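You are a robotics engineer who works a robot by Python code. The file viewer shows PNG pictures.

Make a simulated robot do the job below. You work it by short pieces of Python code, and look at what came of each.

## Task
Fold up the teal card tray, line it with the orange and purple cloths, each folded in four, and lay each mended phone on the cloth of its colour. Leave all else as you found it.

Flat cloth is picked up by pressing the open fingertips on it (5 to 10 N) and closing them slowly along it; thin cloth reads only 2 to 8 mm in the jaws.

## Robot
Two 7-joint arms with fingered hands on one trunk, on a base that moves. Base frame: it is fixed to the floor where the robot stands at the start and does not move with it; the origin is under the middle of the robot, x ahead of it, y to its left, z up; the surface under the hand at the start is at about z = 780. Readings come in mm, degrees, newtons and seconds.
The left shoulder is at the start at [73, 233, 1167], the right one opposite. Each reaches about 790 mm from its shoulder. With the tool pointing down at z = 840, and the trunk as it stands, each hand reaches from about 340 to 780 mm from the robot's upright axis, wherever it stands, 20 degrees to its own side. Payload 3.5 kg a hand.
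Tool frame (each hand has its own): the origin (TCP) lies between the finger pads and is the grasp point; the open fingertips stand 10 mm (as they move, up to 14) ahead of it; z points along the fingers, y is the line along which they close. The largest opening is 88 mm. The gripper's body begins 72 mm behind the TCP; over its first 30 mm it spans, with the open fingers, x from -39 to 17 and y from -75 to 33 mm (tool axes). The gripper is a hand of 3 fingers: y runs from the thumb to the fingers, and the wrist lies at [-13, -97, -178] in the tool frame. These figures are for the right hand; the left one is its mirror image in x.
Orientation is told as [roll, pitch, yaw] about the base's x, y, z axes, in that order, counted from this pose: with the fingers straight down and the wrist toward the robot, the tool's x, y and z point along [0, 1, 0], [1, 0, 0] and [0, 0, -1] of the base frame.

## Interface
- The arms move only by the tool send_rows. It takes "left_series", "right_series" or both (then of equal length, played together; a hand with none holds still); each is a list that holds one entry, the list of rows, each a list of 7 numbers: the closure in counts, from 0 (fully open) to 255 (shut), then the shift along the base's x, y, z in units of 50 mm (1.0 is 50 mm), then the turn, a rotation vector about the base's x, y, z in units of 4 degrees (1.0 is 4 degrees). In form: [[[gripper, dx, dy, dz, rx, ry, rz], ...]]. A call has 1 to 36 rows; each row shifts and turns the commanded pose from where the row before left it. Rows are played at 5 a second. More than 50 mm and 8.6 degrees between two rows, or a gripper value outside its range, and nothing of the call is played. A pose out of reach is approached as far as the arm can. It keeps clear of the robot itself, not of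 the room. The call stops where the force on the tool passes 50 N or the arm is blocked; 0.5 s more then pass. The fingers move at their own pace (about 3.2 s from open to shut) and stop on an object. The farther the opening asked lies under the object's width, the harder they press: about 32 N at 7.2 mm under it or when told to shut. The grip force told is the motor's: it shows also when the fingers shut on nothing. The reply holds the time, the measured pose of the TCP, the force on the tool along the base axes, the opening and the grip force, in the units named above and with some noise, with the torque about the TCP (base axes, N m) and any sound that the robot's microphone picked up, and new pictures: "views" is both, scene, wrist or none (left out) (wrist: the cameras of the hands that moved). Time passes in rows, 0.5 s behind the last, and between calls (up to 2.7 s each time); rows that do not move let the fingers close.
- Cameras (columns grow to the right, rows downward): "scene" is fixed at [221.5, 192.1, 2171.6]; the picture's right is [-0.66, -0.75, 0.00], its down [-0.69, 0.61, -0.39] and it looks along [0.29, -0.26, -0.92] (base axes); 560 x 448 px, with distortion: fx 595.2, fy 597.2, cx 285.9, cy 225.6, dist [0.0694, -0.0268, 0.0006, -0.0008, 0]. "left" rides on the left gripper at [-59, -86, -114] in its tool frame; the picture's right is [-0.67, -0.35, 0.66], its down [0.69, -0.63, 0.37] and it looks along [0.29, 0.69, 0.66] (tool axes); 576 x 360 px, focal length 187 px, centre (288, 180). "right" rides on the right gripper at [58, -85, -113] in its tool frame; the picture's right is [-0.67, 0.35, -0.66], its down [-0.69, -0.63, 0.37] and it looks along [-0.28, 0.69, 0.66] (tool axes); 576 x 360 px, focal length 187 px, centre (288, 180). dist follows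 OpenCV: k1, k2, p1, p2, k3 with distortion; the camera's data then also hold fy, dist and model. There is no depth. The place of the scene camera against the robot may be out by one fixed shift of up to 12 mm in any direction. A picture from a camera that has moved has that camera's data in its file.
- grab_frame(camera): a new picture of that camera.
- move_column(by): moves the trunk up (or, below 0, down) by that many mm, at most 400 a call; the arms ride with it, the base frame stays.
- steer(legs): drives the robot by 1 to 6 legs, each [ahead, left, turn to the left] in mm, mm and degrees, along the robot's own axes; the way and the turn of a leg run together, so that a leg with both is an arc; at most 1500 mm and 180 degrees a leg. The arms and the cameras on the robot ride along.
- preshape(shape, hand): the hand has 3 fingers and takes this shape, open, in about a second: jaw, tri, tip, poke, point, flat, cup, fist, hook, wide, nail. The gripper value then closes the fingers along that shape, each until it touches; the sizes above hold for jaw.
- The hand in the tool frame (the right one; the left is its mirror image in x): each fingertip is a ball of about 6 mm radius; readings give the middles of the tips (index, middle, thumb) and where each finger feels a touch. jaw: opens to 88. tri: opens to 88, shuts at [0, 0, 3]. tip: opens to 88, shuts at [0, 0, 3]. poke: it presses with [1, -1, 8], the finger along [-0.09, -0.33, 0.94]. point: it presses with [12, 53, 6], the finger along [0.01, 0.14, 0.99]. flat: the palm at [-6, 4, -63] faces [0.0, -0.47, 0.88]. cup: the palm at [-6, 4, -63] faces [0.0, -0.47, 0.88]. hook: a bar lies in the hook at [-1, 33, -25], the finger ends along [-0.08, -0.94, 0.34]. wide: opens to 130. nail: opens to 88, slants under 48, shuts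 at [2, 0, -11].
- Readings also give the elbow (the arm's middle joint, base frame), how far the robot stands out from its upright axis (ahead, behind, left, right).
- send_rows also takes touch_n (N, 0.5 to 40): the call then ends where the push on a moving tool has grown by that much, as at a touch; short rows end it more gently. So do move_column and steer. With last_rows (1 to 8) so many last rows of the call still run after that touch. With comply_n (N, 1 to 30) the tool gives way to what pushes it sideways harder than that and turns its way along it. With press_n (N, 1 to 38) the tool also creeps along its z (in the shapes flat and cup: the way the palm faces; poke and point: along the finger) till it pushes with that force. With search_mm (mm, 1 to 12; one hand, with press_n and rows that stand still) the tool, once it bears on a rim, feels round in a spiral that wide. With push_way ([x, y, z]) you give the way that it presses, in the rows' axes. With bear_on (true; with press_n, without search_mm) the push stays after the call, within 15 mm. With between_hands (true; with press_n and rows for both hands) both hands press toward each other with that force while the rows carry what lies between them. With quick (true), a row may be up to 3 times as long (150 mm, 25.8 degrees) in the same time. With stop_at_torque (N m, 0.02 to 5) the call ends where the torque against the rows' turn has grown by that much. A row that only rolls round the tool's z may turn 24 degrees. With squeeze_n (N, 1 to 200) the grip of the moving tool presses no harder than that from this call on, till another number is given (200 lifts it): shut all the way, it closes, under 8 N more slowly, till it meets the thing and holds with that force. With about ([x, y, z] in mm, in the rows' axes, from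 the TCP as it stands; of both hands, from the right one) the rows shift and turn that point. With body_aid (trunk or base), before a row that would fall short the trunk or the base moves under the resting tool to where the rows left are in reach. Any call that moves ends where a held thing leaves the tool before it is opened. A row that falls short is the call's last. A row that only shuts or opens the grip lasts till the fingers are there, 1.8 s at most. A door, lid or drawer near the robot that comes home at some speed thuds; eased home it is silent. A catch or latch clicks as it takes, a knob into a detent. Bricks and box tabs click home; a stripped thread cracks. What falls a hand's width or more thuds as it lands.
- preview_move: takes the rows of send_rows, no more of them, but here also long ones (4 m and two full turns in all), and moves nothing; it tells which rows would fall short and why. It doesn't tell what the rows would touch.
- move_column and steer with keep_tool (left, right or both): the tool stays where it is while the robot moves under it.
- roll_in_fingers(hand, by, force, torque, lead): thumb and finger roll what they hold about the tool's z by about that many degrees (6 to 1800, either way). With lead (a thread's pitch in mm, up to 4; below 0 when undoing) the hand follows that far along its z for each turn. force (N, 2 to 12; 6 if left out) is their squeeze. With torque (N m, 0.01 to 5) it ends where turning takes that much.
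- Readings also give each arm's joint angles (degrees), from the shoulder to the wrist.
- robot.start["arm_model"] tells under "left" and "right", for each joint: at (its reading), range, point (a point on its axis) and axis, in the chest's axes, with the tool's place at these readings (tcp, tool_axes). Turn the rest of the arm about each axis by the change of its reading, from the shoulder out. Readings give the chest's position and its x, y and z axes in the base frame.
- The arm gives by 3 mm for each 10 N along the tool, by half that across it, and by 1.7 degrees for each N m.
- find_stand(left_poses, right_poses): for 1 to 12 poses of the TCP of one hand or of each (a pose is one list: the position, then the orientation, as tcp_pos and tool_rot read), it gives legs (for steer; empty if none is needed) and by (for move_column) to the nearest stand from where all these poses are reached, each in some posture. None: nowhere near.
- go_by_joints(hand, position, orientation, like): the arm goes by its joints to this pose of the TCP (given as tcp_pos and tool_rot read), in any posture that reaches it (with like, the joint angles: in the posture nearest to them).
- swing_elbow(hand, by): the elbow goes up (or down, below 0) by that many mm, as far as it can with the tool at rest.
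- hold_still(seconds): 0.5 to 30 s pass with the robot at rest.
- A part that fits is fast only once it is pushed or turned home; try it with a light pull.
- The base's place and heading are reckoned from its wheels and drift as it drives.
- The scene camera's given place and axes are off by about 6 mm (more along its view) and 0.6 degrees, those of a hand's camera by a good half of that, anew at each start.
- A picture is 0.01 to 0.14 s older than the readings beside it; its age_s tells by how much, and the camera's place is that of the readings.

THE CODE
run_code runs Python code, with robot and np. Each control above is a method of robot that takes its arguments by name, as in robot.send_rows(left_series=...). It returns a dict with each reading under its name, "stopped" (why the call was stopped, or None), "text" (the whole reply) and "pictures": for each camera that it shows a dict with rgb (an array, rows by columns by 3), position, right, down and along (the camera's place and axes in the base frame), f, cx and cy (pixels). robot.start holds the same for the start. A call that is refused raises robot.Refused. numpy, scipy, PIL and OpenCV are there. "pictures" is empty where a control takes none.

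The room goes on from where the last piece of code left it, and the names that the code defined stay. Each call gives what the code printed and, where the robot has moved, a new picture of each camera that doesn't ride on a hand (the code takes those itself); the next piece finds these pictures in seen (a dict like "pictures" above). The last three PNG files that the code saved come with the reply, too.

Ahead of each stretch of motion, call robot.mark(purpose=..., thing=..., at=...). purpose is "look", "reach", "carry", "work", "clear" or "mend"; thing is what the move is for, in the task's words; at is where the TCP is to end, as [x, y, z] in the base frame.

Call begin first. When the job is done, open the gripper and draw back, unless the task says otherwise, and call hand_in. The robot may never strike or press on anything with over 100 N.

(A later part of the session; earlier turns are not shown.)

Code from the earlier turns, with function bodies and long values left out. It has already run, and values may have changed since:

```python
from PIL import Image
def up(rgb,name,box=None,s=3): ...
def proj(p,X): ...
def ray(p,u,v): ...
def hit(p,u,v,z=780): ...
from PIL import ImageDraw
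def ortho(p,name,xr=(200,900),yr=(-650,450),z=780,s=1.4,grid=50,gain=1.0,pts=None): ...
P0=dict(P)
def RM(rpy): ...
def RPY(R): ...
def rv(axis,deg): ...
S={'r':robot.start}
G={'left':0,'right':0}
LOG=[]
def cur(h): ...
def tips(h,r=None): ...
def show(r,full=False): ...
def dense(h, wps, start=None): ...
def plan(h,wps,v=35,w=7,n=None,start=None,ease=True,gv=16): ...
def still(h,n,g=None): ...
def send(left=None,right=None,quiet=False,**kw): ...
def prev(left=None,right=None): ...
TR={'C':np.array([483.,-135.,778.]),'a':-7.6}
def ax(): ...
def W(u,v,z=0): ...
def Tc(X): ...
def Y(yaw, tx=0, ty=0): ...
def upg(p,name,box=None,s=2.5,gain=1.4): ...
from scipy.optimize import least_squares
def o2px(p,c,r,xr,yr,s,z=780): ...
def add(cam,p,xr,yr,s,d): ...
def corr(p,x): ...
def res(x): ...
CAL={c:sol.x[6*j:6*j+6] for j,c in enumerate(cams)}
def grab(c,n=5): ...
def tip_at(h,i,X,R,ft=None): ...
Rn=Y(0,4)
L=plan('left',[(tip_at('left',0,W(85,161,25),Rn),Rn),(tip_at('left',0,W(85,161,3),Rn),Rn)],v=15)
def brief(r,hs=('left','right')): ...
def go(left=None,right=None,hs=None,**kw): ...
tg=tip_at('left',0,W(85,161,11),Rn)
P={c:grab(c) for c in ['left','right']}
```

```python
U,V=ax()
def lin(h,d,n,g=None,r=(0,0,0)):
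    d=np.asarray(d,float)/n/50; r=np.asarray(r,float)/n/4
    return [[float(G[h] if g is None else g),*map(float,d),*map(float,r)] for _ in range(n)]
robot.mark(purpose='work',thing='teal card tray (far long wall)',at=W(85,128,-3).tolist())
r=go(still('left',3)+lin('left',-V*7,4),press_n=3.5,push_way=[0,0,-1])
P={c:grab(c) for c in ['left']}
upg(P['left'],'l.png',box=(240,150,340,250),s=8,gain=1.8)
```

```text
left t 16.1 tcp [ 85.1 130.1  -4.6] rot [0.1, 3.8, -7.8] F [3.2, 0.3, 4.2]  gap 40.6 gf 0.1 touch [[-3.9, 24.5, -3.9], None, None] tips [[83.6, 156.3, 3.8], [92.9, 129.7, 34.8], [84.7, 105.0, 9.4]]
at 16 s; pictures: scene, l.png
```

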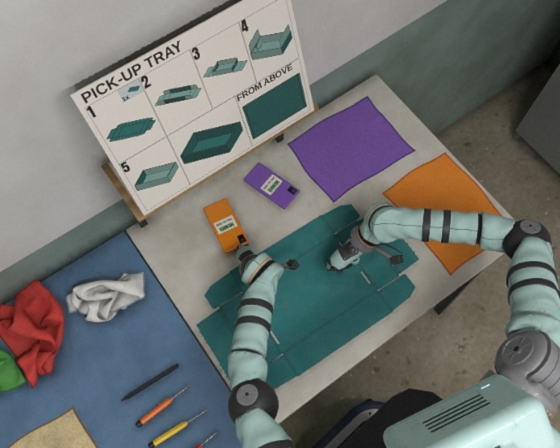

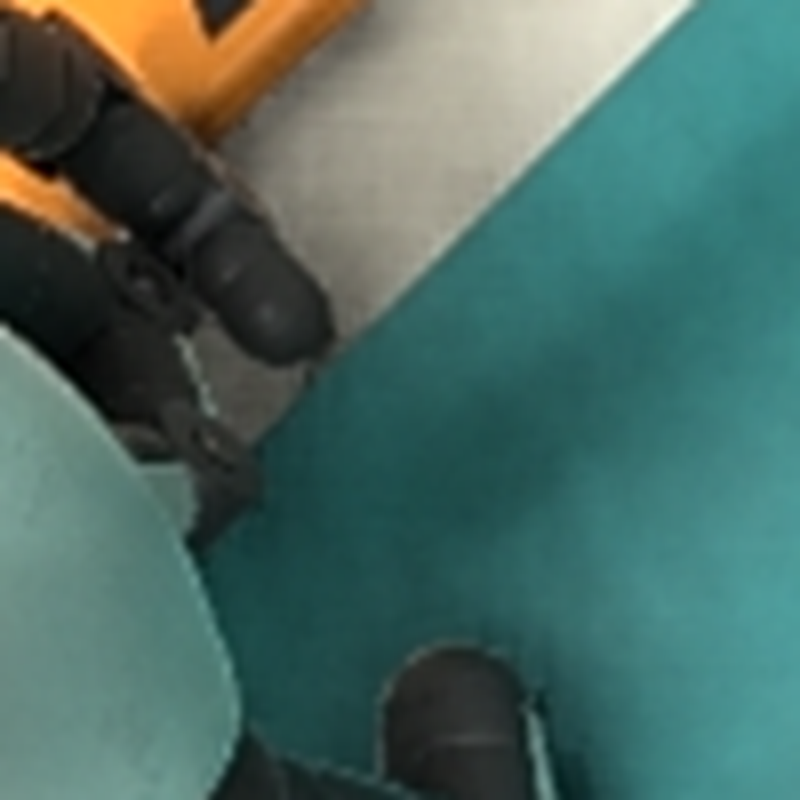

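```python
robot.mark(purpose='work',thing='teal card tray (far long wall)',at=W(85,119,-4).tolist())
r=go(lin('left',-V*11,6),press_n=3.5,push_way=[0,0,-1],hs=['left','right'])
P={c:grab(c) for c in ['left','right']}
upg(P['left'],'l.png',box=(200,120,400,320),s=5,gain=1.8);upg(P['right'],'r.png')
```

```text
left t 17.8 tcp [ 88.1 120.2  -3.5] rot [0.2, 3.7, -7.6] F [9.7, 3.2, 5.1]  gap 42.8 gf 0.0 touch [[0.8, 25.8, -5.8], None, None] tips [[88.7, 149.5, 4.6], [95.8, 119.7, 35.9], [87.6, 95.0, 10.5]] 
right t 17.8 tcp [-88.9   0.6  11. ] rot [0.1, -0.3, 72.5] F [-5.9, -1.5, 17.9]  gap 0.0 gf 0.0 touch [[4.4, 4.5, 8.0], None, None] tips [[-87.2, -2.0, 7.6], [-94.3, 8.7, 50.0], [-91.1, -5.0, 45.3]] 18
at 18 s; pictures: scene, l.png, r.png
```

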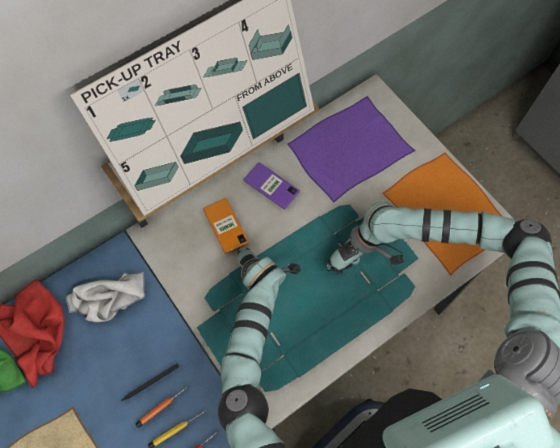

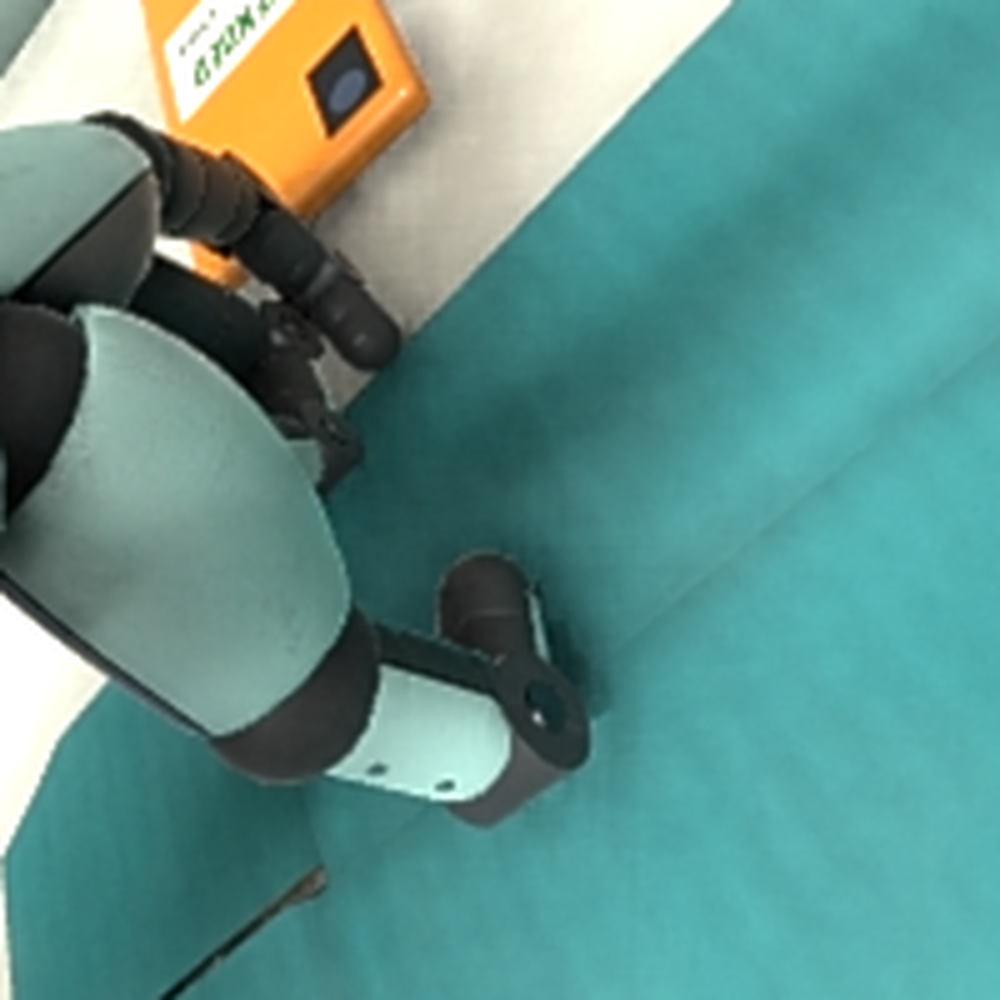

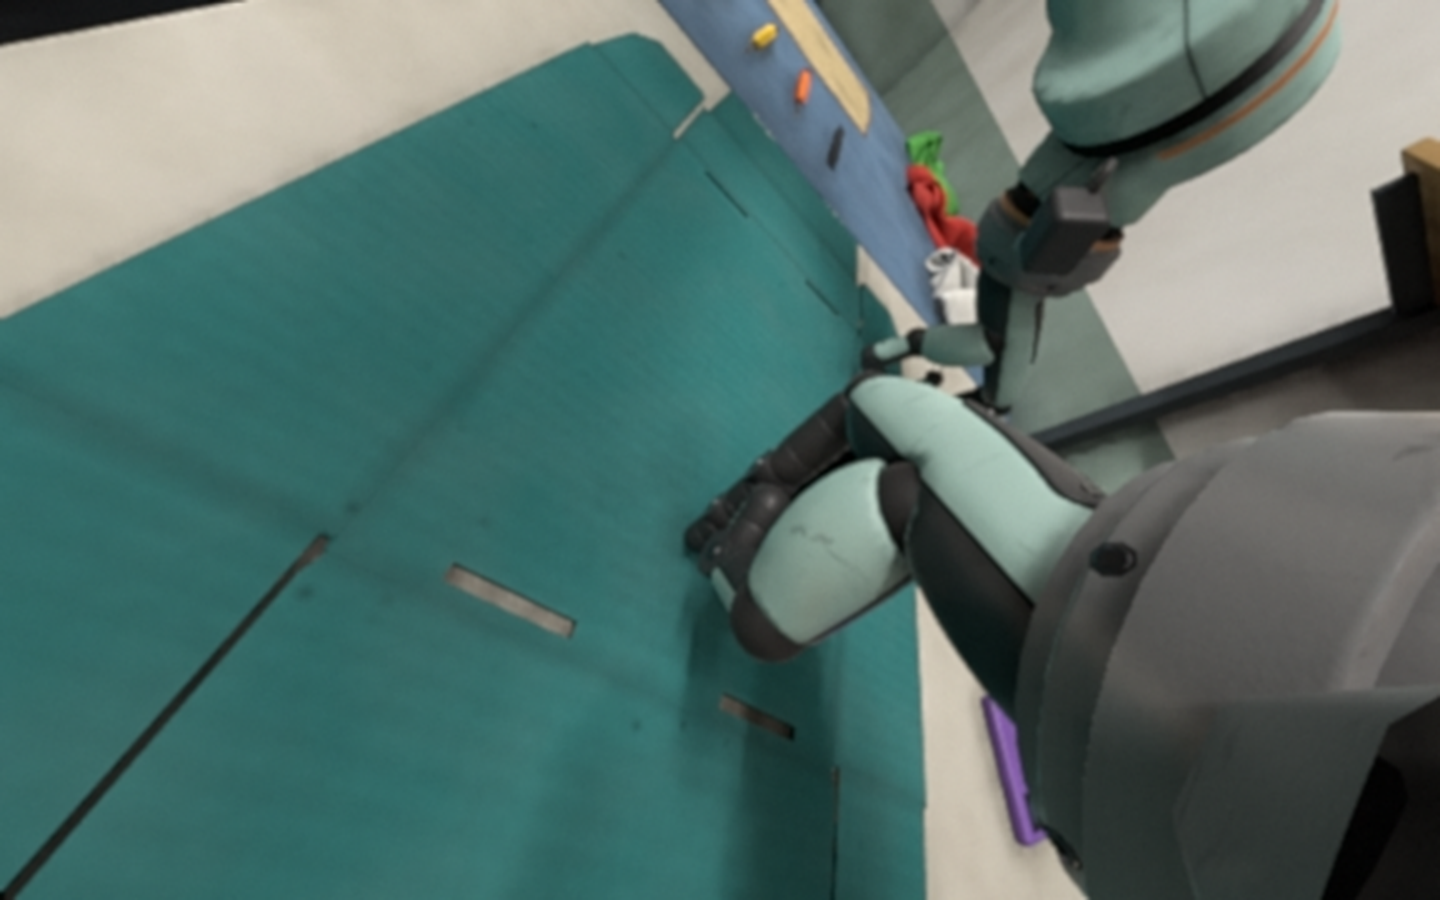

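```python
robot.mark(purpose='work',thing='teal card tray (far long wall)',at=W(88,117,12).tolist())
rows=lin('left',-V*0.5+[0,0,5],2)+lin('left',-V*1+[0,0,5],1)+lin('left',-V*1.5+[0,0,6],1)
r=go(rows,hs=['left','right'])
P={c:grab(c) for c in ['left','right']}
upg(P['left'],'l.png',box=(200,120,400,320),s=5,gain=1.8);upg(P['right'],'r.png')
```

```text
left t 19.8 tcp [ 85.5 115.6  10.1] rot [-0.1, 3.9, -8.0] F [0.5, 4.0, 0.3]  gap 39.8 gf 0.1 touch None tips [[84.5, 140.5, 19.0], [93.5, 115.3, 49.5], [85.3, 90.5, 24.1]] 
right t 19.8 tcp [-88.1   0.6  11.7] rot [0.1, -0.5, 72.5] F [-4.1, 1.9, 18.7]  gap 0.0 gf 0.1 touch [[3.6, 5.2, 9.9], None, None] tips [[-85.0, 0.1, 9.0], [-93.7, 8.7, 50.6], [-90.4, -5.0, 46.0]] 18
at 20 s; pictures: scene, l.png, r.png
```

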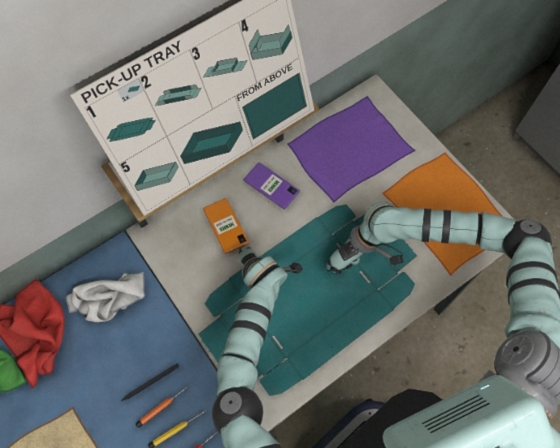

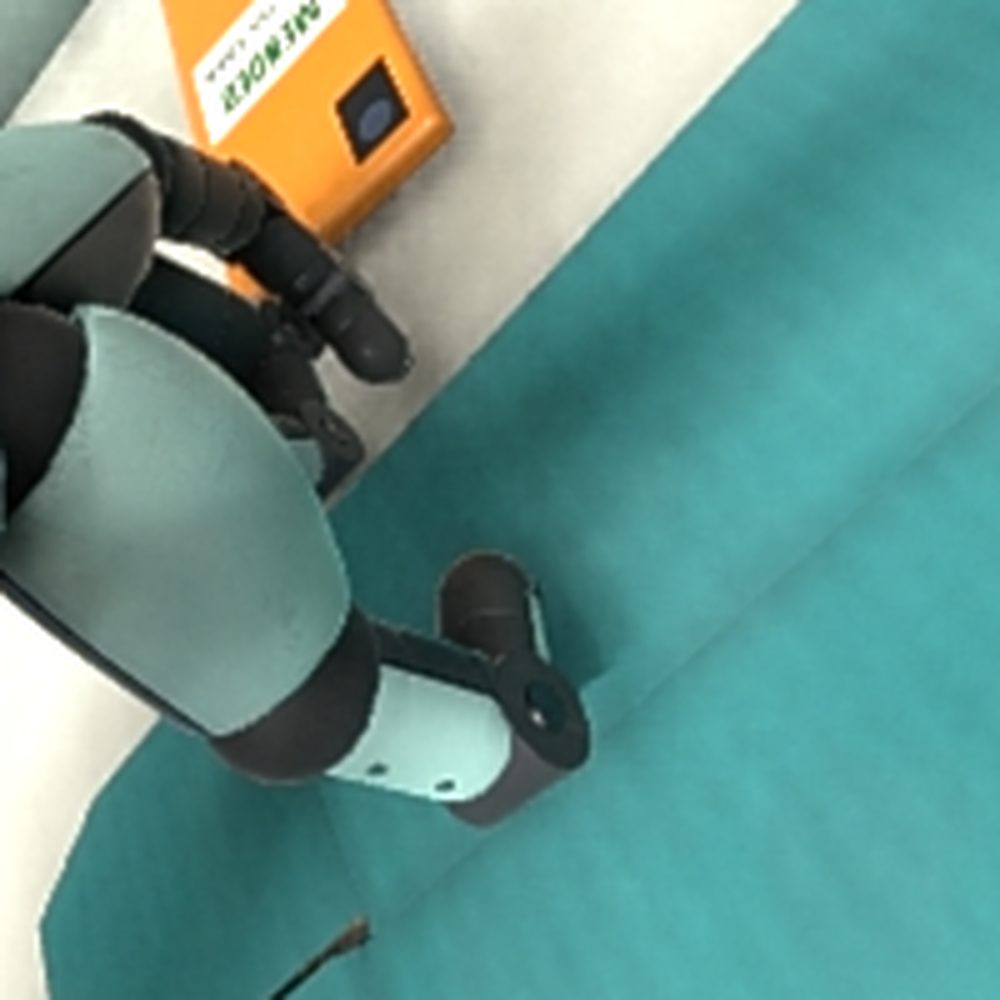

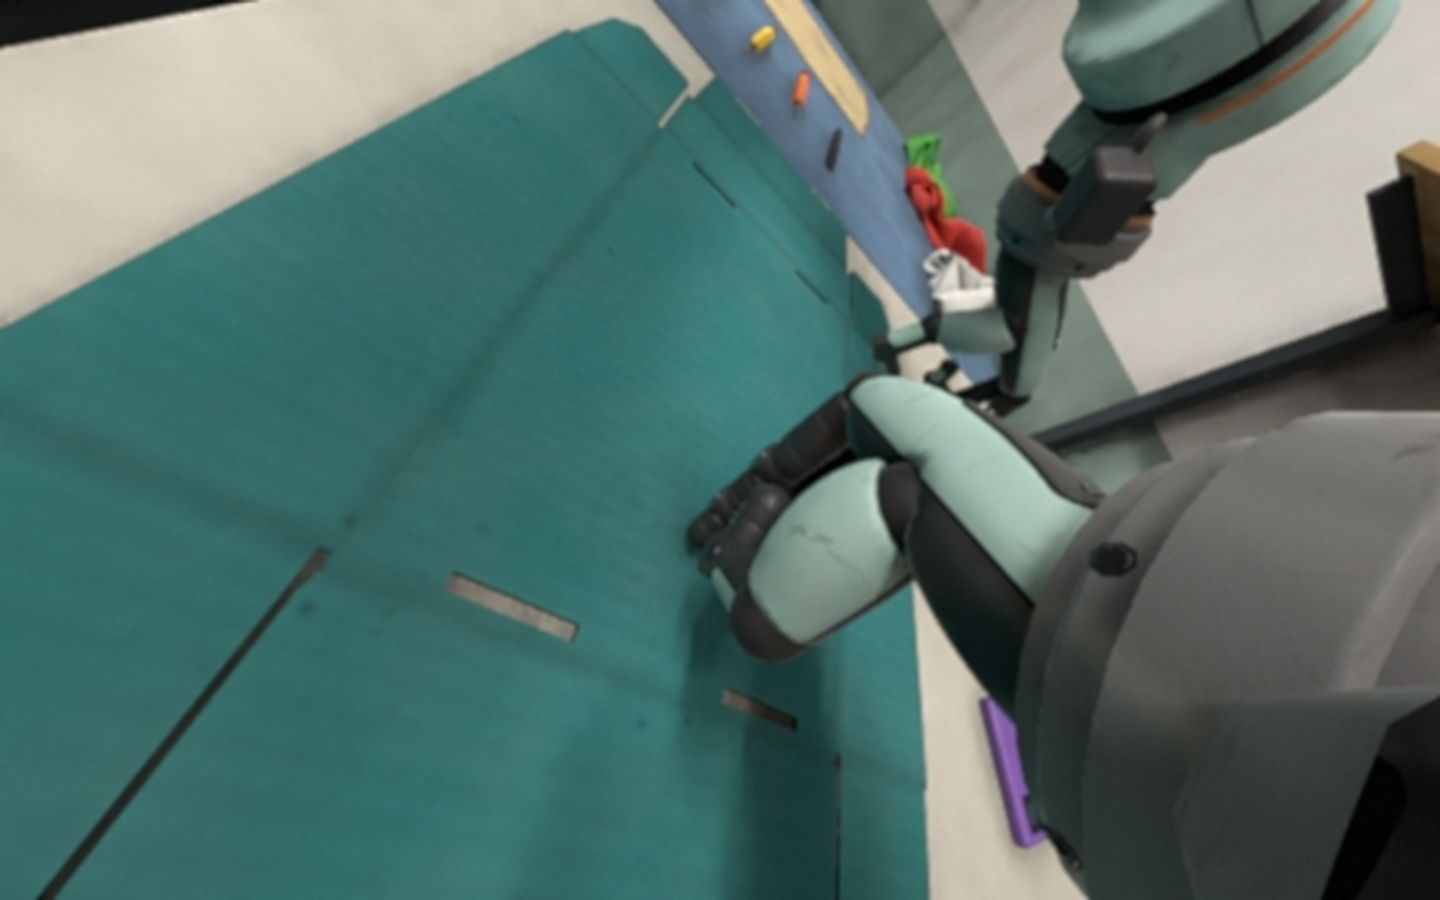

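```python
def zoom(p,c,half=22,s=16,gain=2.5,gam=0.7,marks=()):
    x0,y0=int(c[0]-half),int(c[1]-half)
    a=np.clip(p['rgb'][max(y0,0):y0+2*half,max(x0,0):x0+2*half]*gain/255,0,1)**gam*255
    im=Image.fromarray(a.astype(np.uint8)).resize((a.shape[1]*s,a.shape[0]*s),Image.BICUBIC)
    d=ImageDraw.Draw(im)
    for m,col in marks:
        x,y=(m[0]-x0)*s,(m[1]-y0)*s; d.ellipse([x-3,y-3,x+3,y+3],fill=col)
    return im
def tile(ims,name,cols=2):
    w=max(i.width for i in ims);h=max(i.height for i in ims);rows=(len(ims)+cols-1)//cols
    o=Image.new('RGB',(w*cols,h*rows))
    for k,i in enumerate(ims): o.paste(i,((k%cols)*w,(k//cols)*h))
    o.save(name)
pl=grab('left',20)
def mk(p,r,h,i):
    X=tips(h,r)[i]; R=RM(r[h+'_tool_rot'])
    return [(proj(p,X),'red'),(proj(p,X+R[:,2]*6),'blue'),(proj(p,X+R[:,1]*6),'green'),(proj(p,X+R[:,0]*6),'yellow')]
p0=corr(P0['left'],CAL['left']); p0r=corr(P0['right'],CAL['right'])
ims=[zoom(pl,(274,190),marks=mk(pl,S['r'],'left',0),gain=1.8),zoom(pl,(300,245),marks=mk(pl,S['r'],'left',2),gain=1.8),
     zoom(p0,(322,278),marks=mk(p0,robot.start,'left',2),gain=1.8),zoom(p0,(272,175),marks=mk(p0,robot.start,'left',0),gain=1.8)]
tile(ims,'z.png')
```

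```text
at 20 s; pictures: z.png
```

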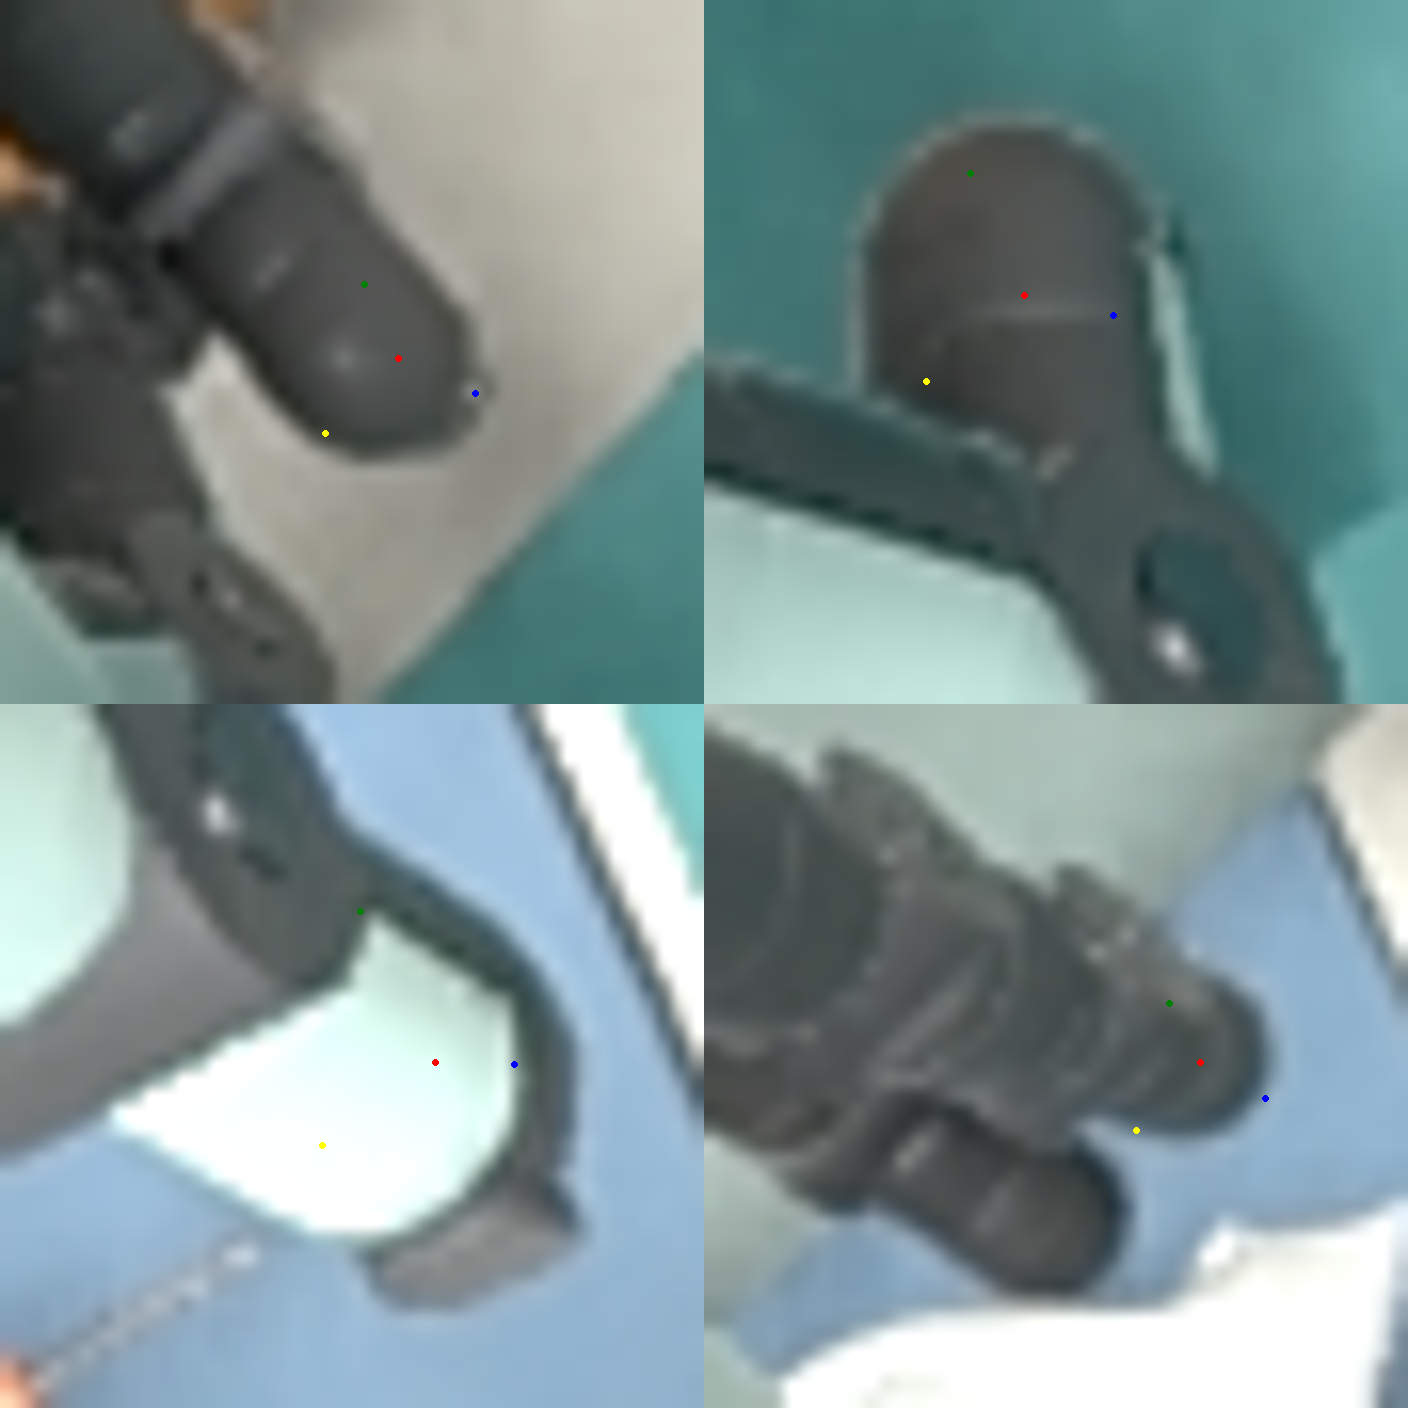

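```python
from scipy.ndimage import map_coordinates
def samp(p,X):
    uv=proj(p,X); uv=np.nan_to_num(uv,nan=-100)
    return np.stack([map_coordinates(np.asarray(p['rgb'],float)[...,k],[uv[...,1]-.5,uv[...,0]-.5],order=1,cval=np.nan) for k in range(3)],-1)
EDG={'far':((-130,148.6),(130,148.6)),'near':((130,-148.6),(-130,-148.6)),'Lend':((268.6,75),(268.6,-75)),'Rend':((-268.6,-75),(-268.6,75)),
     'eFL':((216.4,128),(216.4,96)),'eNL':((216.4,-96),(216.4,-128)),'eFR':((-216.4,96),(-216.4,128)),'eNR':((-216.4,-128),(-216.4,-96)),
     'LsF':((220,83),(265,80.3)),'LsN':((265,-80.3),(220,-83)),'RsF':((-265,80.3),(-220,83)),'RsN':((-220,-83),(-265,-80.3))}
def fit_flat(ps,keys=None,rng=14,apply=True):
    for it in range(3):
        A=[];b=[]
        for p in ps:
            for k in keys or EDG:
                a0,a1=map(np.array,EDG[k]); t=(a1-a0)/np.linalg.norm(a1-a0); n=np.array([-t[1],t[0]])
                for f in np.linspace(0,1,max(3,int(np.linalg.norm(a1-a0)/10))):
                    q=a0+f*(a1-a0); ss=np.arange(-rng,rng+.01,.25)
                    X=np.array([W(*(q+s_*n),1.5) for s_ in ss]); c=samp(p,X)
                    if np.isnan(c).any(): continue
                    i_,o_=c[:6].mean(0),c[-6:].mean(0)
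                    if not(i_[0]<0.72*i_[1] and i_[1]<135 and o_[0]>0.9*o_[1] and o_[0]>95 and abs(o_[0]-o_[2])<0.3*o_[0]): continue
                    j=np.argmax(c[:,0]>(i_[0]+o_[0])/2)
                    A.append([n[0],n[1],-q[1]*n[0]+q[0]*n[1]]); b.append(ss[j])
        A=np.array(A);b=np.array(b)
        s_=least_squares(lambda x:A@x-b,[0,0,0],loss='soft_l1',f_scale=0.7); x=s_.x
        U,V=ax(); TR['C']=TR['C']+x[0]*U+x[1]*V; TR['a']-=np.degrees(x[2])
        rng=7
    print('n',len(b),'res',np.median(np.abs(s_.fun)).round(2),TR['C'],round(TR['a'],2))
P={c:grab(c) for c in ['scene','left','right']}
fit_flat([P['scene']],rng=20); fit_flat(list(P.values()))
U,V=ax()
ortho(P['scene'],'s.png',xr=(260,720),yr=(-440,190),s=2.2,gain=1.4,z=782,pts=[W(*q) for e in EDG.values() for q in e])
for r in LOG[3:]:
    for h in('left','right'):
        t=r.get(h+'_touch')
        if t and t[0]: print(h,np.array(t[0])-r[h+'_fingertips'][0],r[h+'_force'])
print(Tc(tips('left')),Tc(tips('right')))
```

```text
n 72 res 0.65 [ 477.1 -127.6  781. ] -4.79
n 134 res 1.01 [ 477.2 -126.9  781. ] -4.68
right [2.5 2.4 7.6] [0.3, 1.9, 2.1]
right [1.4 2.9 6.4] [1.8, 2.9, 18.0]
right [1.2 3.5 7.1] [-0.7, 0.1, 19.5]
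right [0.4 2.4 5.9] [-1.0, -0.2, 19.2]
left [-2.4 -1.1  6.2] [3.2, 0.3, 4.2]
right [1.8 3.1 5.9] [-1.8, -2.4, 19.3]
left [ 0.3 -2.9  4.2] [9.7, 3.2, 5.1]
right [1.5 3.3 4.6] [-5.9, -1.5, 17.9]
right [2.6 2.3 7.2] [-4.1, 1.9, 18.7]
[[ 72.9 150.4  19. ]
 [ 83.3 125.8  49.5]
 [ 76.5 100.6  24.1]] [[-88.4   0.7   9. ]
 [-97.5   8.8  50.6]
 [-93.5  -4.7  46. ]]
at 20 s; pictures: s.png
```

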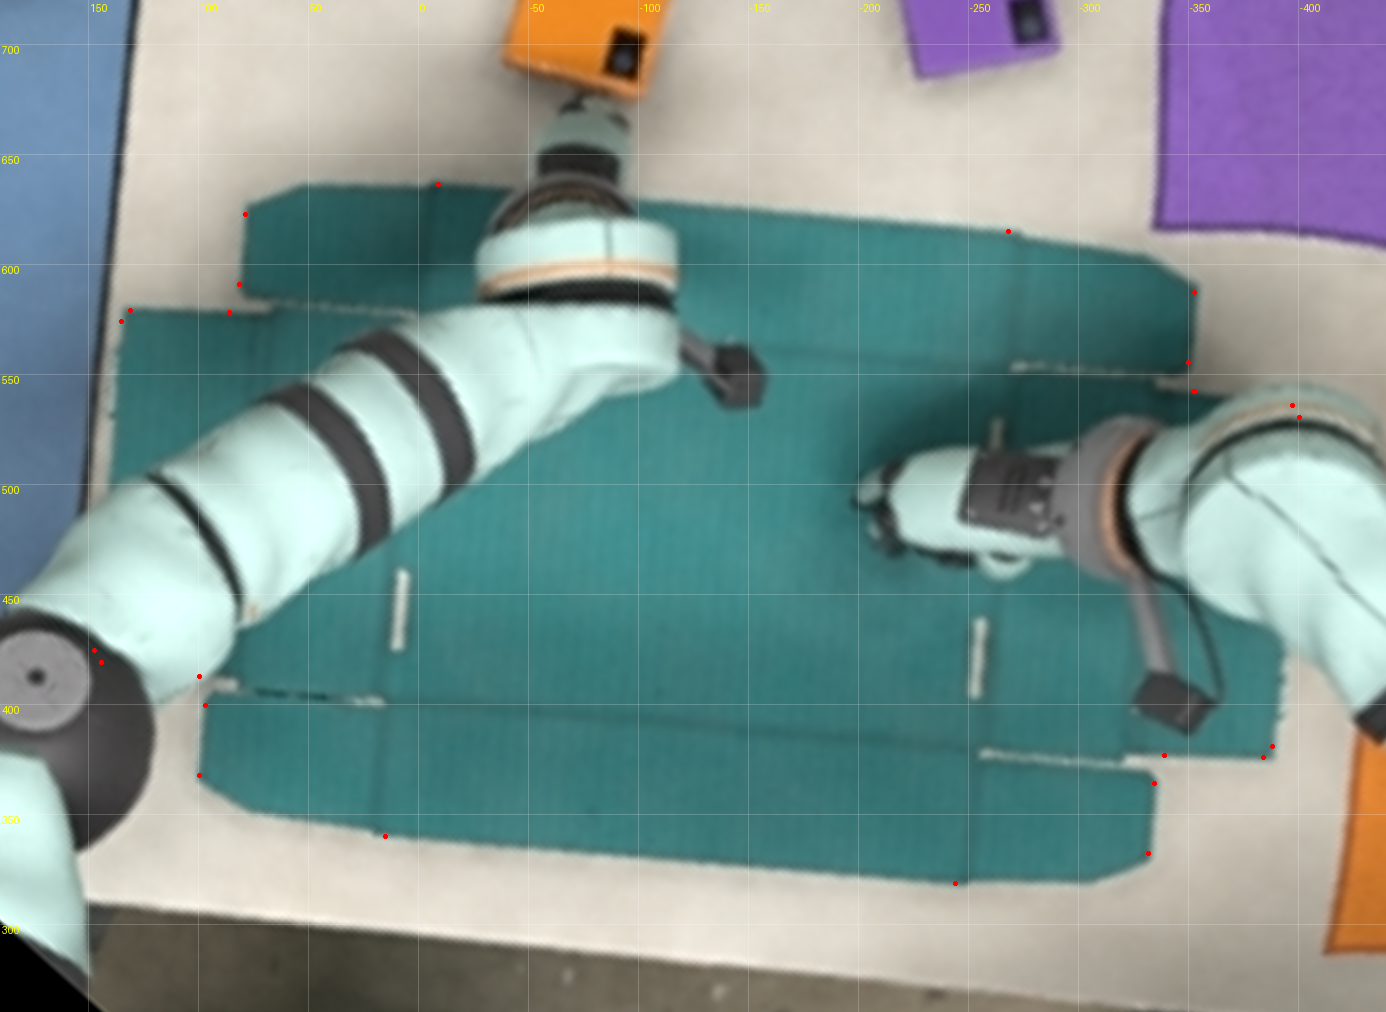

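```python
Rn=Y(0,4)
tg=W(70,124,10.5)
robot.mark(purpose='mend',thing='teal card tray (far long wall)',at=tg.tolist())
r=go(plan('left',[(tg,Rn,80)],n=6))
print(r['left_fingertips'])
pl=grab('left',10)
ims=[zoom(pl,proj(pl,tips('left')[0]),half=30,s=12,marks=mk(pl,S['r'],'left',0),gain=1.8),zoom(pl,proj(pl,tips('left')[2]),half=30,s=12,marks=mk(pl,S['r'],'left',2),gain=1.8)]
tile(ims,'z.png')
```

```text
left t 22.2 tcp [ 70.6 123.7  10.9] rot [-0.1, 4.0, -4.7] F [2.0, 1.5, -0.2]  gap 60.4 gf 0.0 touch None tips [[70.1, 160.0, 11.4], [78.6, 123.5, 50.3], [70.4, 87.5, 17.4]] 
[[-0.5, 36.1, -3.0], [7.9, -3.0, -39.3], [-0.3, -36.6, -4.0]]
at 22 s; pictures: scene, z.png
```

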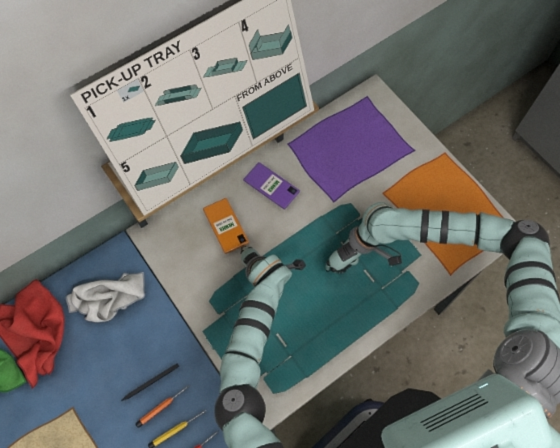

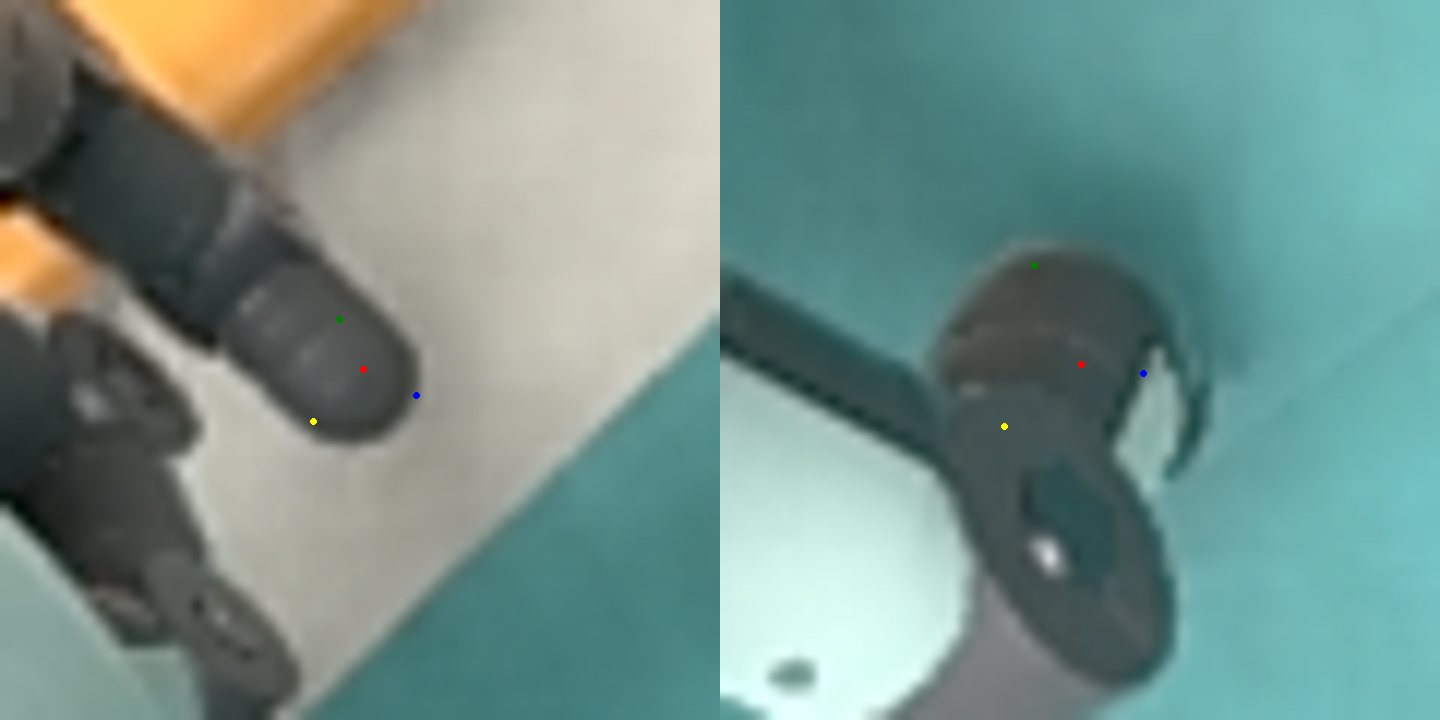

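```python
ft=[0.4,49.1,1.9]
tg=tip_at('left',0,W(70,159,5.0),Rn,ft)
robot.mark(purpose='mend',thing='teal card tray (far long wall)',at=tg.tolist())
r=go(plan('left',[(tip_at('left',0,W(70,160,9),Rn,ft),Rn,0),(tg,Rn,0)],n=7))
r=go(right=still('right',3),press_n=25,bear_on=True,push_way=[0,0,-1])
r=go(still('left',3)+lin('left',-V*8,5),press_n=4,push_way=[0,0,-1],hs=['left','right'])
print(r['left_fingertips'])
pl=grab('left',10)
ims=[zoom(pl,proj(pl,tips('left')[0]),half=30,s=12,marks=mk(pl,S['r'],'left',0),gain=1.8),zoom(pl,proj(pl,tips('left')[2]),half=30,s=12,marks=mk(pl,S['r'],'left',2),gain=1.8)]
tile(ims,'z.png')
```

```text
left t 24.9 tcp [ 69.7 110.5   9.9] rot [0.3, 4.3, -4.6] F [0.4, 2.1, 0.2]  gap 83.2 gf 0.1 touch None tips [[69.4, 159.0, 4.2], [77.4, 110.4, 49.4], [69.9, 60.0, 12.1]] 
right t 26.0 tcp [-94.1   1.2   9.4] rot [0.0, -0.1, 72.4] F [-4.2, -6.2, 24.9] [-4.02, -5.41, 24.01] gap 0.0 gf 0.1 touch [[4.3, -2.1, 7.3], None, None] tips [[-96.9, -3.2, 8.7], [-99.9, 8.9, 48.4], [-96.1, -4.0, 42.9]] 25
left t 28.1 tcp [ 69.8 103.4   6.7] rot [0.2, 3.9, -4.6] F [4.1, -0.4, 3.2]  gap 88.0 gf 0.0 touch [[0.7, 49.9, 3.8], None, None] tips [[70.2, 155.0, 2.3], [77.5, 103.1, 46.1], [69.9, 52.9, 8.5]] 
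right t 28.1 tcp [-93.5   1.1  11.5] rot [-0.1, -0.4, 72.4] F [-5.5, -7.5, 26.5]  gap 0.0 gf 0.1 touch [[4.3, 5.0, 9.2], None, None] tips [[-91.1, 0.8, 8.8], [-99.4, 8.7, 50.5], [-95.6, -4.1, 45.0]] 25
[[0.3, 51.7, 0.9], [7.9, -3.0, -39.3], [0.2, -50.5, 1.6]]
at 28 s; pictures: scene, z.png
```

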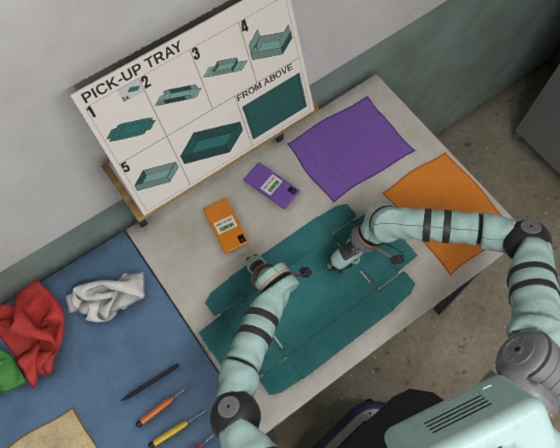

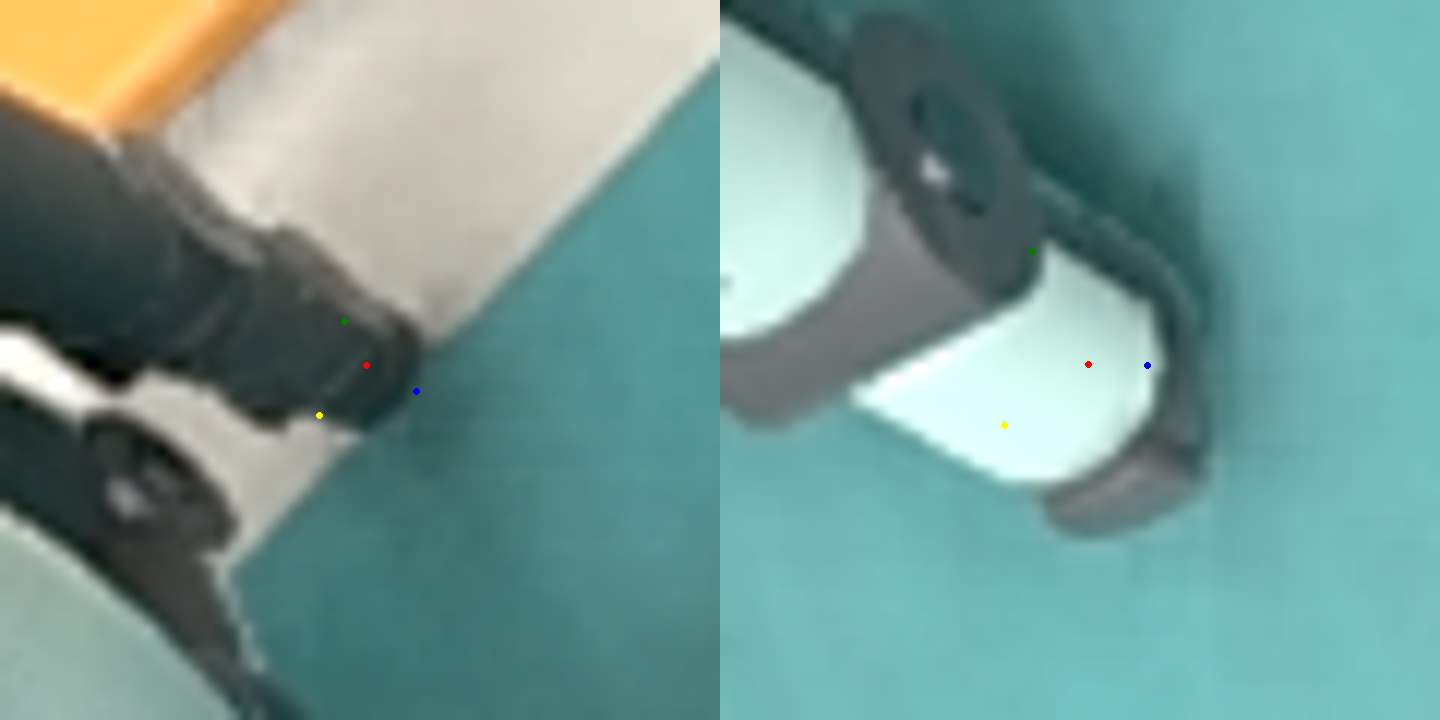

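```python
def curl(h,g0,g1,d,n):
    d=np.asarray(d,float)/n/50
    return [[float(round(g0+(g1-g0)*(i+1)/n)),*map(float,d),0,0,0] for i in range(n)]
robot.mark(purpose='work',thing='teal card tray (far long wall)',at=W(70,111,6).tolist())
r=go(lin('left',-V*2,2)+curl('left',0,70,V*9.5,7),hs=['left','right'])
print(r['left_fingertips'])
pl=grab('left',6); pr=grab('right',4)
upg(pl,'l.png',box=(200,110,400,310),s=5,gain=1.8);upg(pr,'r.png')
```

```text
left t 30.4 tcp [ 70.  111.3   8.4] rot [0.2, 3.6, -4.6] F [2.0, 1.6, 9.6]  gap 80.0 gf 4.6 touch [[0.0, 39.4, 5.2], None, [-0.1, -39.1, 10.1]] tips [[70.0, 152.5, 1.3], [78.1, 111.5, 50.8], [70.1, 71.3, 6.5]] 
right t 30.4 tcp [-92.5   1.1  11.2] rot [-0.1, -0.4, 72.4] F [-4.5, -3.7, 25.3]  gap 0.0 gf 0.1 touch [[3.5, 5.4, 8.5], None, None] tips [[-91.6, -0.8, 8.1], [-98.4, 8.7, 50.2], [-94.6, -4.1, 44.7]] 25
[[-0.1, 41.5, 4.5], [8.2, -2.5, -42.3], [0.1, -39.8, 4.4]]
at 30 s; pictures: scene, l.png, r.png
```

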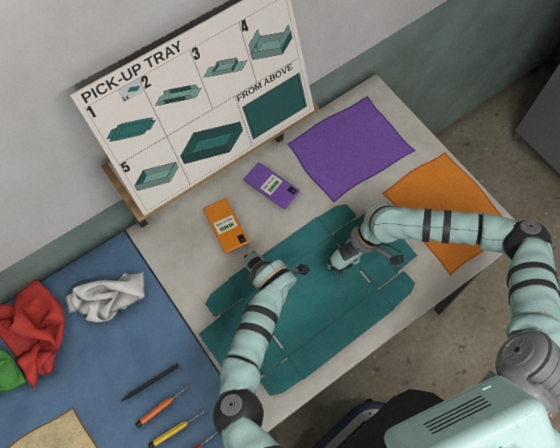

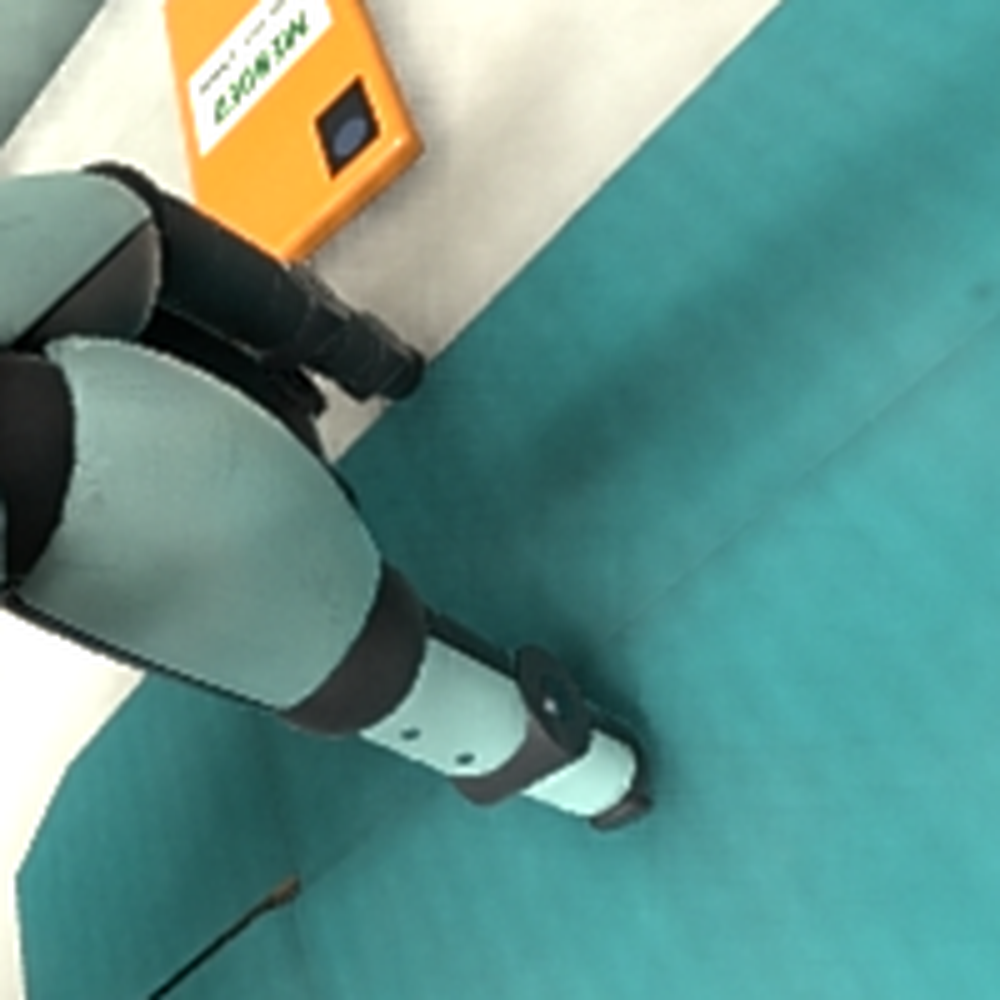

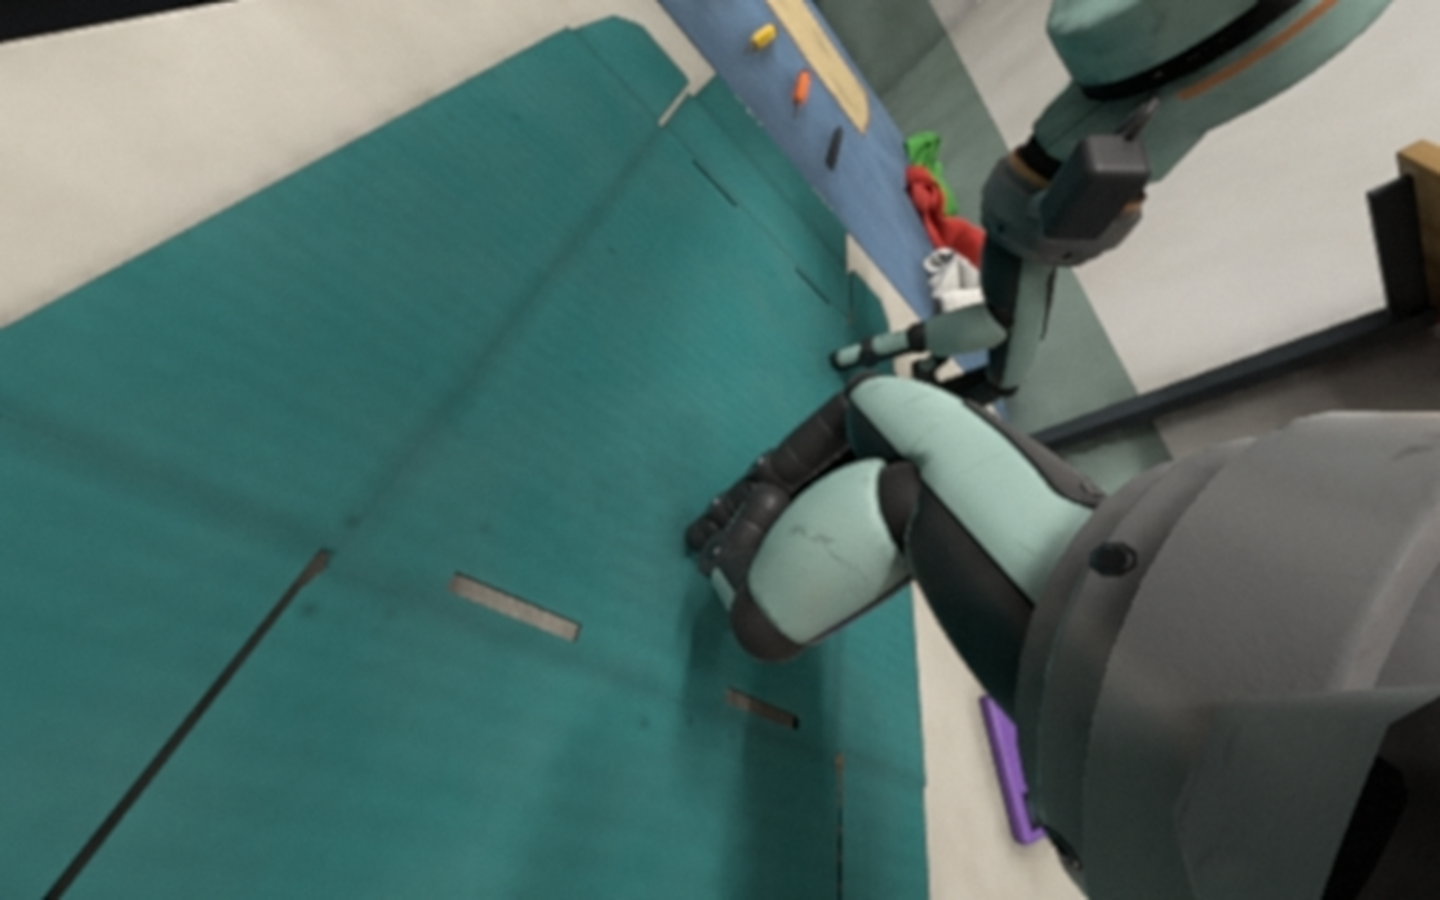

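```python
p,R=cur('left'); th=tips('left')[2]
wps=[]
for a in (4,8,13):
    Q=rv(R[:,0],-a); wps.append((th+Q@(p-th)+np.array([0,0,-1.5]),Q@R,85))
robot.mark(purpose='work',thing='teal card tray (far long wall)',at=wps[-1][0].tolist())
rows=still('left',2,85)+plan('left',wps,n=7,start=(p,R,85))
r=go(rows,hs=['left','right'])
print(r['left_fingertips'])
pl=grab('left',6); pr=grab('right',4)
upg(pl,'l.png',box=(200,110,400,310),s=5,gain=1.8);upg(pr,'r.png')
```

```text
left t 32.9 tcp [ 69.2 107.5  16. ] rot [0.0, -5.6, -4.6] F [0.6, 3.0, 3.4]  gap 79.0 gf 15.1 touch [None, None, [-2.8, -33.9, 11.2]] tips [[68.5, 128.0, 12.3], [76.6, 99.6, 60.3], [69.3, 79.0, 8.2]] 
right t 32.9 tcp [-92.    1.4  10.9] rot [0.0, -0.5, 72.4] F [-4.2, -2.4, 24.0]  gap 0.0 gf 0.0 touch [[3.5, 3.7, 8.7], None, None] tips [[-91.1, -0.6, 7.8], [-98.0, 9.0, 49.9], [-94.2, -3.8, 44.4]] 25
  >> ['stopped in row 8 (left hand): the held thing left the tool; the commanded pose is now the measured one']
[[-0.7, 20.0, 5.7], [7.4, -3.5, -44.9], [0.1, -29.1, 5.0]]
at 34 s; pictures: scene, l.png, r.png
```

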